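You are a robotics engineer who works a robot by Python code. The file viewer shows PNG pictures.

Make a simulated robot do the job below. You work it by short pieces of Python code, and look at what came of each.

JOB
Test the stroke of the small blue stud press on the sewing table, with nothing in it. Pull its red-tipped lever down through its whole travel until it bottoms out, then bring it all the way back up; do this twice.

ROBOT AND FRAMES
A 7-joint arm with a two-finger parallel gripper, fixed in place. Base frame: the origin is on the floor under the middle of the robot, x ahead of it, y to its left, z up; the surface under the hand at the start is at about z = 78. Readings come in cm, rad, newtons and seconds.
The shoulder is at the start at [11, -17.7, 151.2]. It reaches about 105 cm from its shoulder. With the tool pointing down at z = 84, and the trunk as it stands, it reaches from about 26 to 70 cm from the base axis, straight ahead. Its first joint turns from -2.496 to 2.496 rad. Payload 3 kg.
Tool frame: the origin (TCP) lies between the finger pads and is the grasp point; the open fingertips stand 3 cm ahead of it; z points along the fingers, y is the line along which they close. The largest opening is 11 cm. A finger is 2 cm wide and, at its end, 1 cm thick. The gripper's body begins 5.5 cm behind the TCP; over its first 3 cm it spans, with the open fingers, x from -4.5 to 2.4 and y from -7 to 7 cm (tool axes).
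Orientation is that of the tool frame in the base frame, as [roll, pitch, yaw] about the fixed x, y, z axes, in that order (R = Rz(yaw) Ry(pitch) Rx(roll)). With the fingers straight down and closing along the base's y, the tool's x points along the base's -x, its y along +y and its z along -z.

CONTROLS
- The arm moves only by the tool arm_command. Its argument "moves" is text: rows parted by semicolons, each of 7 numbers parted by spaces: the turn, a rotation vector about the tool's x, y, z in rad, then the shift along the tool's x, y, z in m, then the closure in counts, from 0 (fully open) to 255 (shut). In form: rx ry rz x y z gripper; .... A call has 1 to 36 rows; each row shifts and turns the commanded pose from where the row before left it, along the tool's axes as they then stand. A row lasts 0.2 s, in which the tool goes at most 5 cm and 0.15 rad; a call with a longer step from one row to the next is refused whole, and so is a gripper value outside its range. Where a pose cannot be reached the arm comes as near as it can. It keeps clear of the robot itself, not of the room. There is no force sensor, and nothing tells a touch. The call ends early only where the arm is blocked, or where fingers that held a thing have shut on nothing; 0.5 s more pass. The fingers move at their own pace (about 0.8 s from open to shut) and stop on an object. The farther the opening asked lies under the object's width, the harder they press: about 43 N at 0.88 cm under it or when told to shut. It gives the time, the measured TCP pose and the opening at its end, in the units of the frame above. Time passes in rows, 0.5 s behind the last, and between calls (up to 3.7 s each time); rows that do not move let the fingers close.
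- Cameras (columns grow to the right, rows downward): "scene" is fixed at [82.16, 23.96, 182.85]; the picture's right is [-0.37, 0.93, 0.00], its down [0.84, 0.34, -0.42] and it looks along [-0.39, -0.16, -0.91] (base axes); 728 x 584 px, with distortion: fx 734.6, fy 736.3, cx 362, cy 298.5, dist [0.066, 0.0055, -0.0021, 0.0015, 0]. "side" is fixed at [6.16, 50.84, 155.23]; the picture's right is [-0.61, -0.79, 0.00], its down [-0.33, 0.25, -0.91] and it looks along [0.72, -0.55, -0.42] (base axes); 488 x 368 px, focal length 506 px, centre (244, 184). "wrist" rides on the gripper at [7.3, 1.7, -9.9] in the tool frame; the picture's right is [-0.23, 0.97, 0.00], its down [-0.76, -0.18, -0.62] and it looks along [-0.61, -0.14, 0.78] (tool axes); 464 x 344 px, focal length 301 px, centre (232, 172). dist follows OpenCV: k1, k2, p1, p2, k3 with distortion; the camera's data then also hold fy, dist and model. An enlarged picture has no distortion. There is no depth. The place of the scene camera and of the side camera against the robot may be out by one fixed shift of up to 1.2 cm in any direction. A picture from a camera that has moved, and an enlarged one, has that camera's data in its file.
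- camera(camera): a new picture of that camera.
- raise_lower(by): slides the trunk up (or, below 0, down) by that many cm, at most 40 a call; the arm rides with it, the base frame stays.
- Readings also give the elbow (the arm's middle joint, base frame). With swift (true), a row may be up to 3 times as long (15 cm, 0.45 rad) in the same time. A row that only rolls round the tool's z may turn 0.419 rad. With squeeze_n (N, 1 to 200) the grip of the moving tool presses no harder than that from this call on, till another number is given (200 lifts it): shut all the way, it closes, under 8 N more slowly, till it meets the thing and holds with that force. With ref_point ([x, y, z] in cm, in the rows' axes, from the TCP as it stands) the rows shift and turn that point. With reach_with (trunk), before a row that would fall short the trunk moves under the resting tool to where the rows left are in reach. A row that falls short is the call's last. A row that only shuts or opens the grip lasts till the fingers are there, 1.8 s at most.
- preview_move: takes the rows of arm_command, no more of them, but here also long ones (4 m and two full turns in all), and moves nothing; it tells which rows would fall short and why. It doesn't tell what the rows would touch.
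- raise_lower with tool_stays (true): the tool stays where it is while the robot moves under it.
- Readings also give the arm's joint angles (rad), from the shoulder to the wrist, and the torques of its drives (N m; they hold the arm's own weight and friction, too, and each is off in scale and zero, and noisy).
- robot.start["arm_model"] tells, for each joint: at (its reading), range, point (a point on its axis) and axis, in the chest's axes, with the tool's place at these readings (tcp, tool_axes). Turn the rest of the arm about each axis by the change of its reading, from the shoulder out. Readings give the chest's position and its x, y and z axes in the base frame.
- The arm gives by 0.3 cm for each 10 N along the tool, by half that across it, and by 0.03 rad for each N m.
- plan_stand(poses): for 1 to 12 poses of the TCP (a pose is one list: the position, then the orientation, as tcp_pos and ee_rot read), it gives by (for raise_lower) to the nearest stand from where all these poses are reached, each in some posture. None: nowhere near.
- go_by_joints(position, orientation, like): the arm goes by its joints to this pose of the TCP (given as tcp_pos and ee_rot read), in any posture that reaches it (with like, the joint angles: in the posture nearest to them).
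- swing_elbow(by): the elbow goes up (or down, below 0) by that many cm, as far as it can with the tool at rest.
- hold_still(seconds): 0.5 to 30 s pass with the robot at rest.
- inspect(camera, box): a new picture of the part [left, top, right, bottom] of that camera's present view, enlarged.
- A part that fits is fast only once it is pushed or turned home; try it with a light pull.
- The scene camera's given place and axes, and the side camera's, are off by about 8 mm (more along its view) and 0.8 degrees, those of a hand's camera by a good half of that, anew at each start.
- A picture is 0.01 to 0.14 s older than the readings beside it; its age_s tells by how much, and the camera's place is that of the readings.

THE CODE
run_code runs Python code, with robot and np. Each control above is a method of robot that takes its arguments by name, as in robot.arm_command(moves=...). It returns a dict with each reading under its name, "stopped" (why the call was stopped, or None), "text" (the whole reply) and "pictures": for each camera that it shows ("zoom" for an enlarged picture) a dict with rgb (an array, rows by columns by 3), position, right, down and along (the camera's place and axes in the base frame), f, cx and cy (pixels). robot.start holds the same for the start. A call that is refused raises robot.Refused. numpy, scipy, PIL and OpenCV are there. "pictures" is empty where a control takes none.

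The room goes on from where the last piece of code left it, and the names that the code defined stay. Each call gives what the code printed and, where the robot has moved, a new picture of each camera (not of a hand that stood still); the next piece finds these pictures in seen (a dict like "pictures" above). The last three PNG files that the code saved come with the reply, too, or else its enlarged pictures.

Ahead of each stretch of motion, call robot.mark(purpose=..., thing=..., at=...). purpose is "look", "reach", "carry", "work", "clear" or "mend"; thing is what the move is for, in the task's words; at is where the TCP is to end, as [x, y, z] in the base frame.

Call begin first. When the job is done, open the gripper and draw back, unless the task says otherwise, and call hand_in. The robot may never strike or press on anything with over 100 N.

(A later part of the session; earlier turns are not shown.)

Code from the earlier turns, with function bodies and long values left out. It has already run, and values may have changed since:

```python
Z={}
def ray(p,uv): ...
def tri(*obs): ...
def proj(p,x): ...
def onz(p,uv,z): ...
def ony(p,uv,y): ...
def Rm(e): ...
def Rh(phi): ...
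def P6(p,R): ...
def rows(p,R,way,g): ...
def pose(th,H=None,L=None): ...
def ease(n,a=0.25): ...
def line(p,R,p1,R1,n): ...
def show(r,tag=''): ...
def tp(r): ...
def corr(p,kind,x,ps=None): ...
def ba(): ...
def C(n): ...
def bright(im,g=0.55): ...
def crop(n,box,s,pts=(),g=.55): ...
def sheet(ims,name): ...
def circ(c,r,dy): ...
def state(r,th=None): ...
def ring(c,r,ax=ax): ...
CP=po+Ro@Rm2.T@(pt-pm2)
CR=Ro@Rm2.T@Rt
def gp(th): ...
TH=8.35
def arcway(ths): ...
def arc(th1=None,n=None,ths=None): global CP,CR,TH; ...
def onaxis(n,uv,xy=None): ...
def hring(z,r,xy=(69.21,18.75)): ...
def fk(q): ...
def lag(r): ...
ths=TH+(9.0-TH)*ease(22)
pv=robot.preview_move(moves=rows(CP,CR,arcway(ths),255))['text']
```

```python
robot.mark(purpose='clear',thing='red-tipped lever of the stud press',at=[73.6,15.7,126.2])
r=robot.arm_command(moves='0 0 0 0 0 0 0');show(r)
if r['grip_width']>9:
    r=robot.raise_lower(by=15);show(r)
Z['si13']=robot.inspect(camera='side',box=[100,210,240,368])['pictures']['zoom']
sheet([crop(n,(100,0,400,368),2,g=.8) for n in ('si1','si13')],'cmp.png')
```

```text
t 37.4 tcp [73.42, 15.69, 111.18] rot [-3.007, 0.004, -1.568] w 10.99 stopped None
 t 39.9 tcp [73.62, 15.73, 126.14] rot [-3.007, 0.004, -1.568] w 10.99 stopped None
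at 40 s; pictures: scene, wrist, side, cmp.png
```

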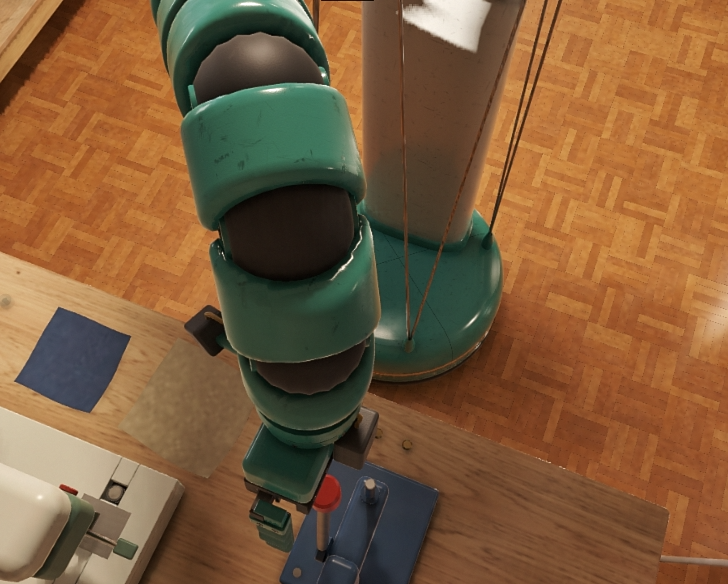

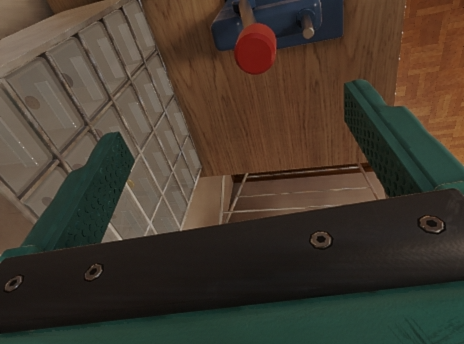

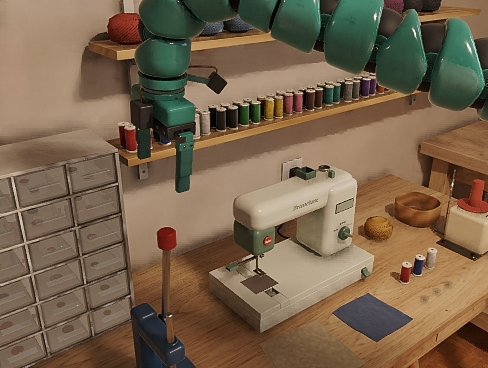

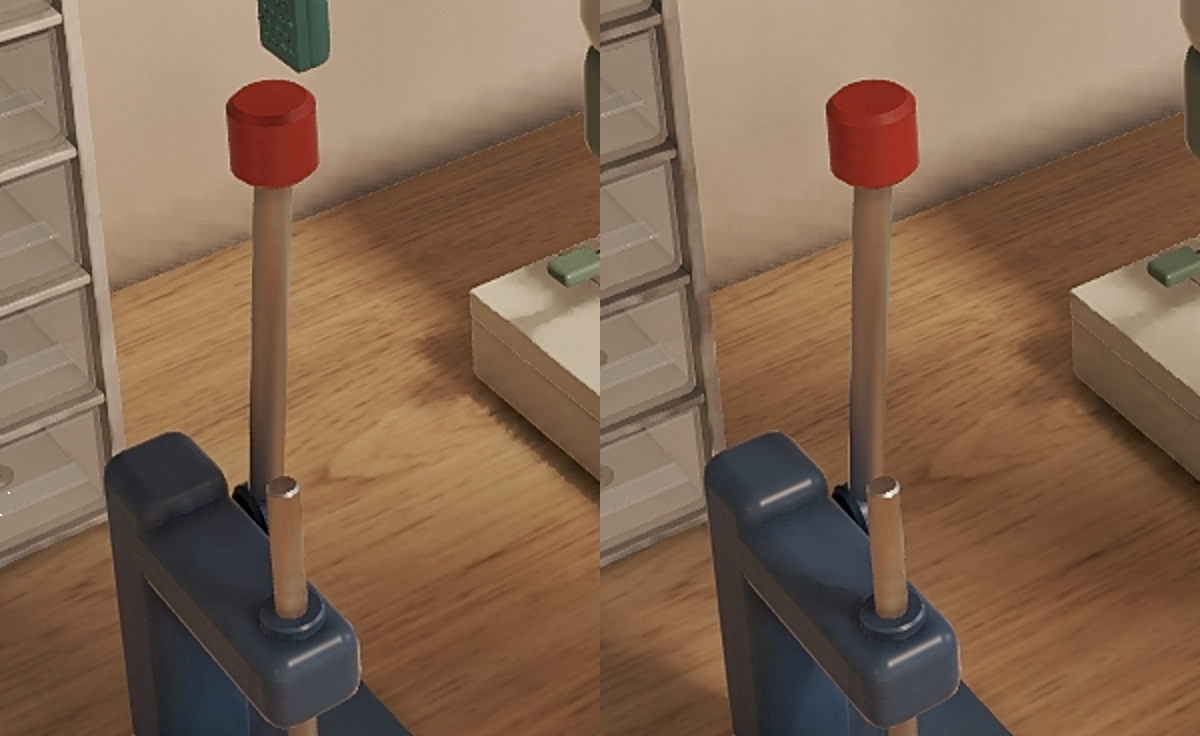

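Request:
hand_in()

```text
Handed in.
```

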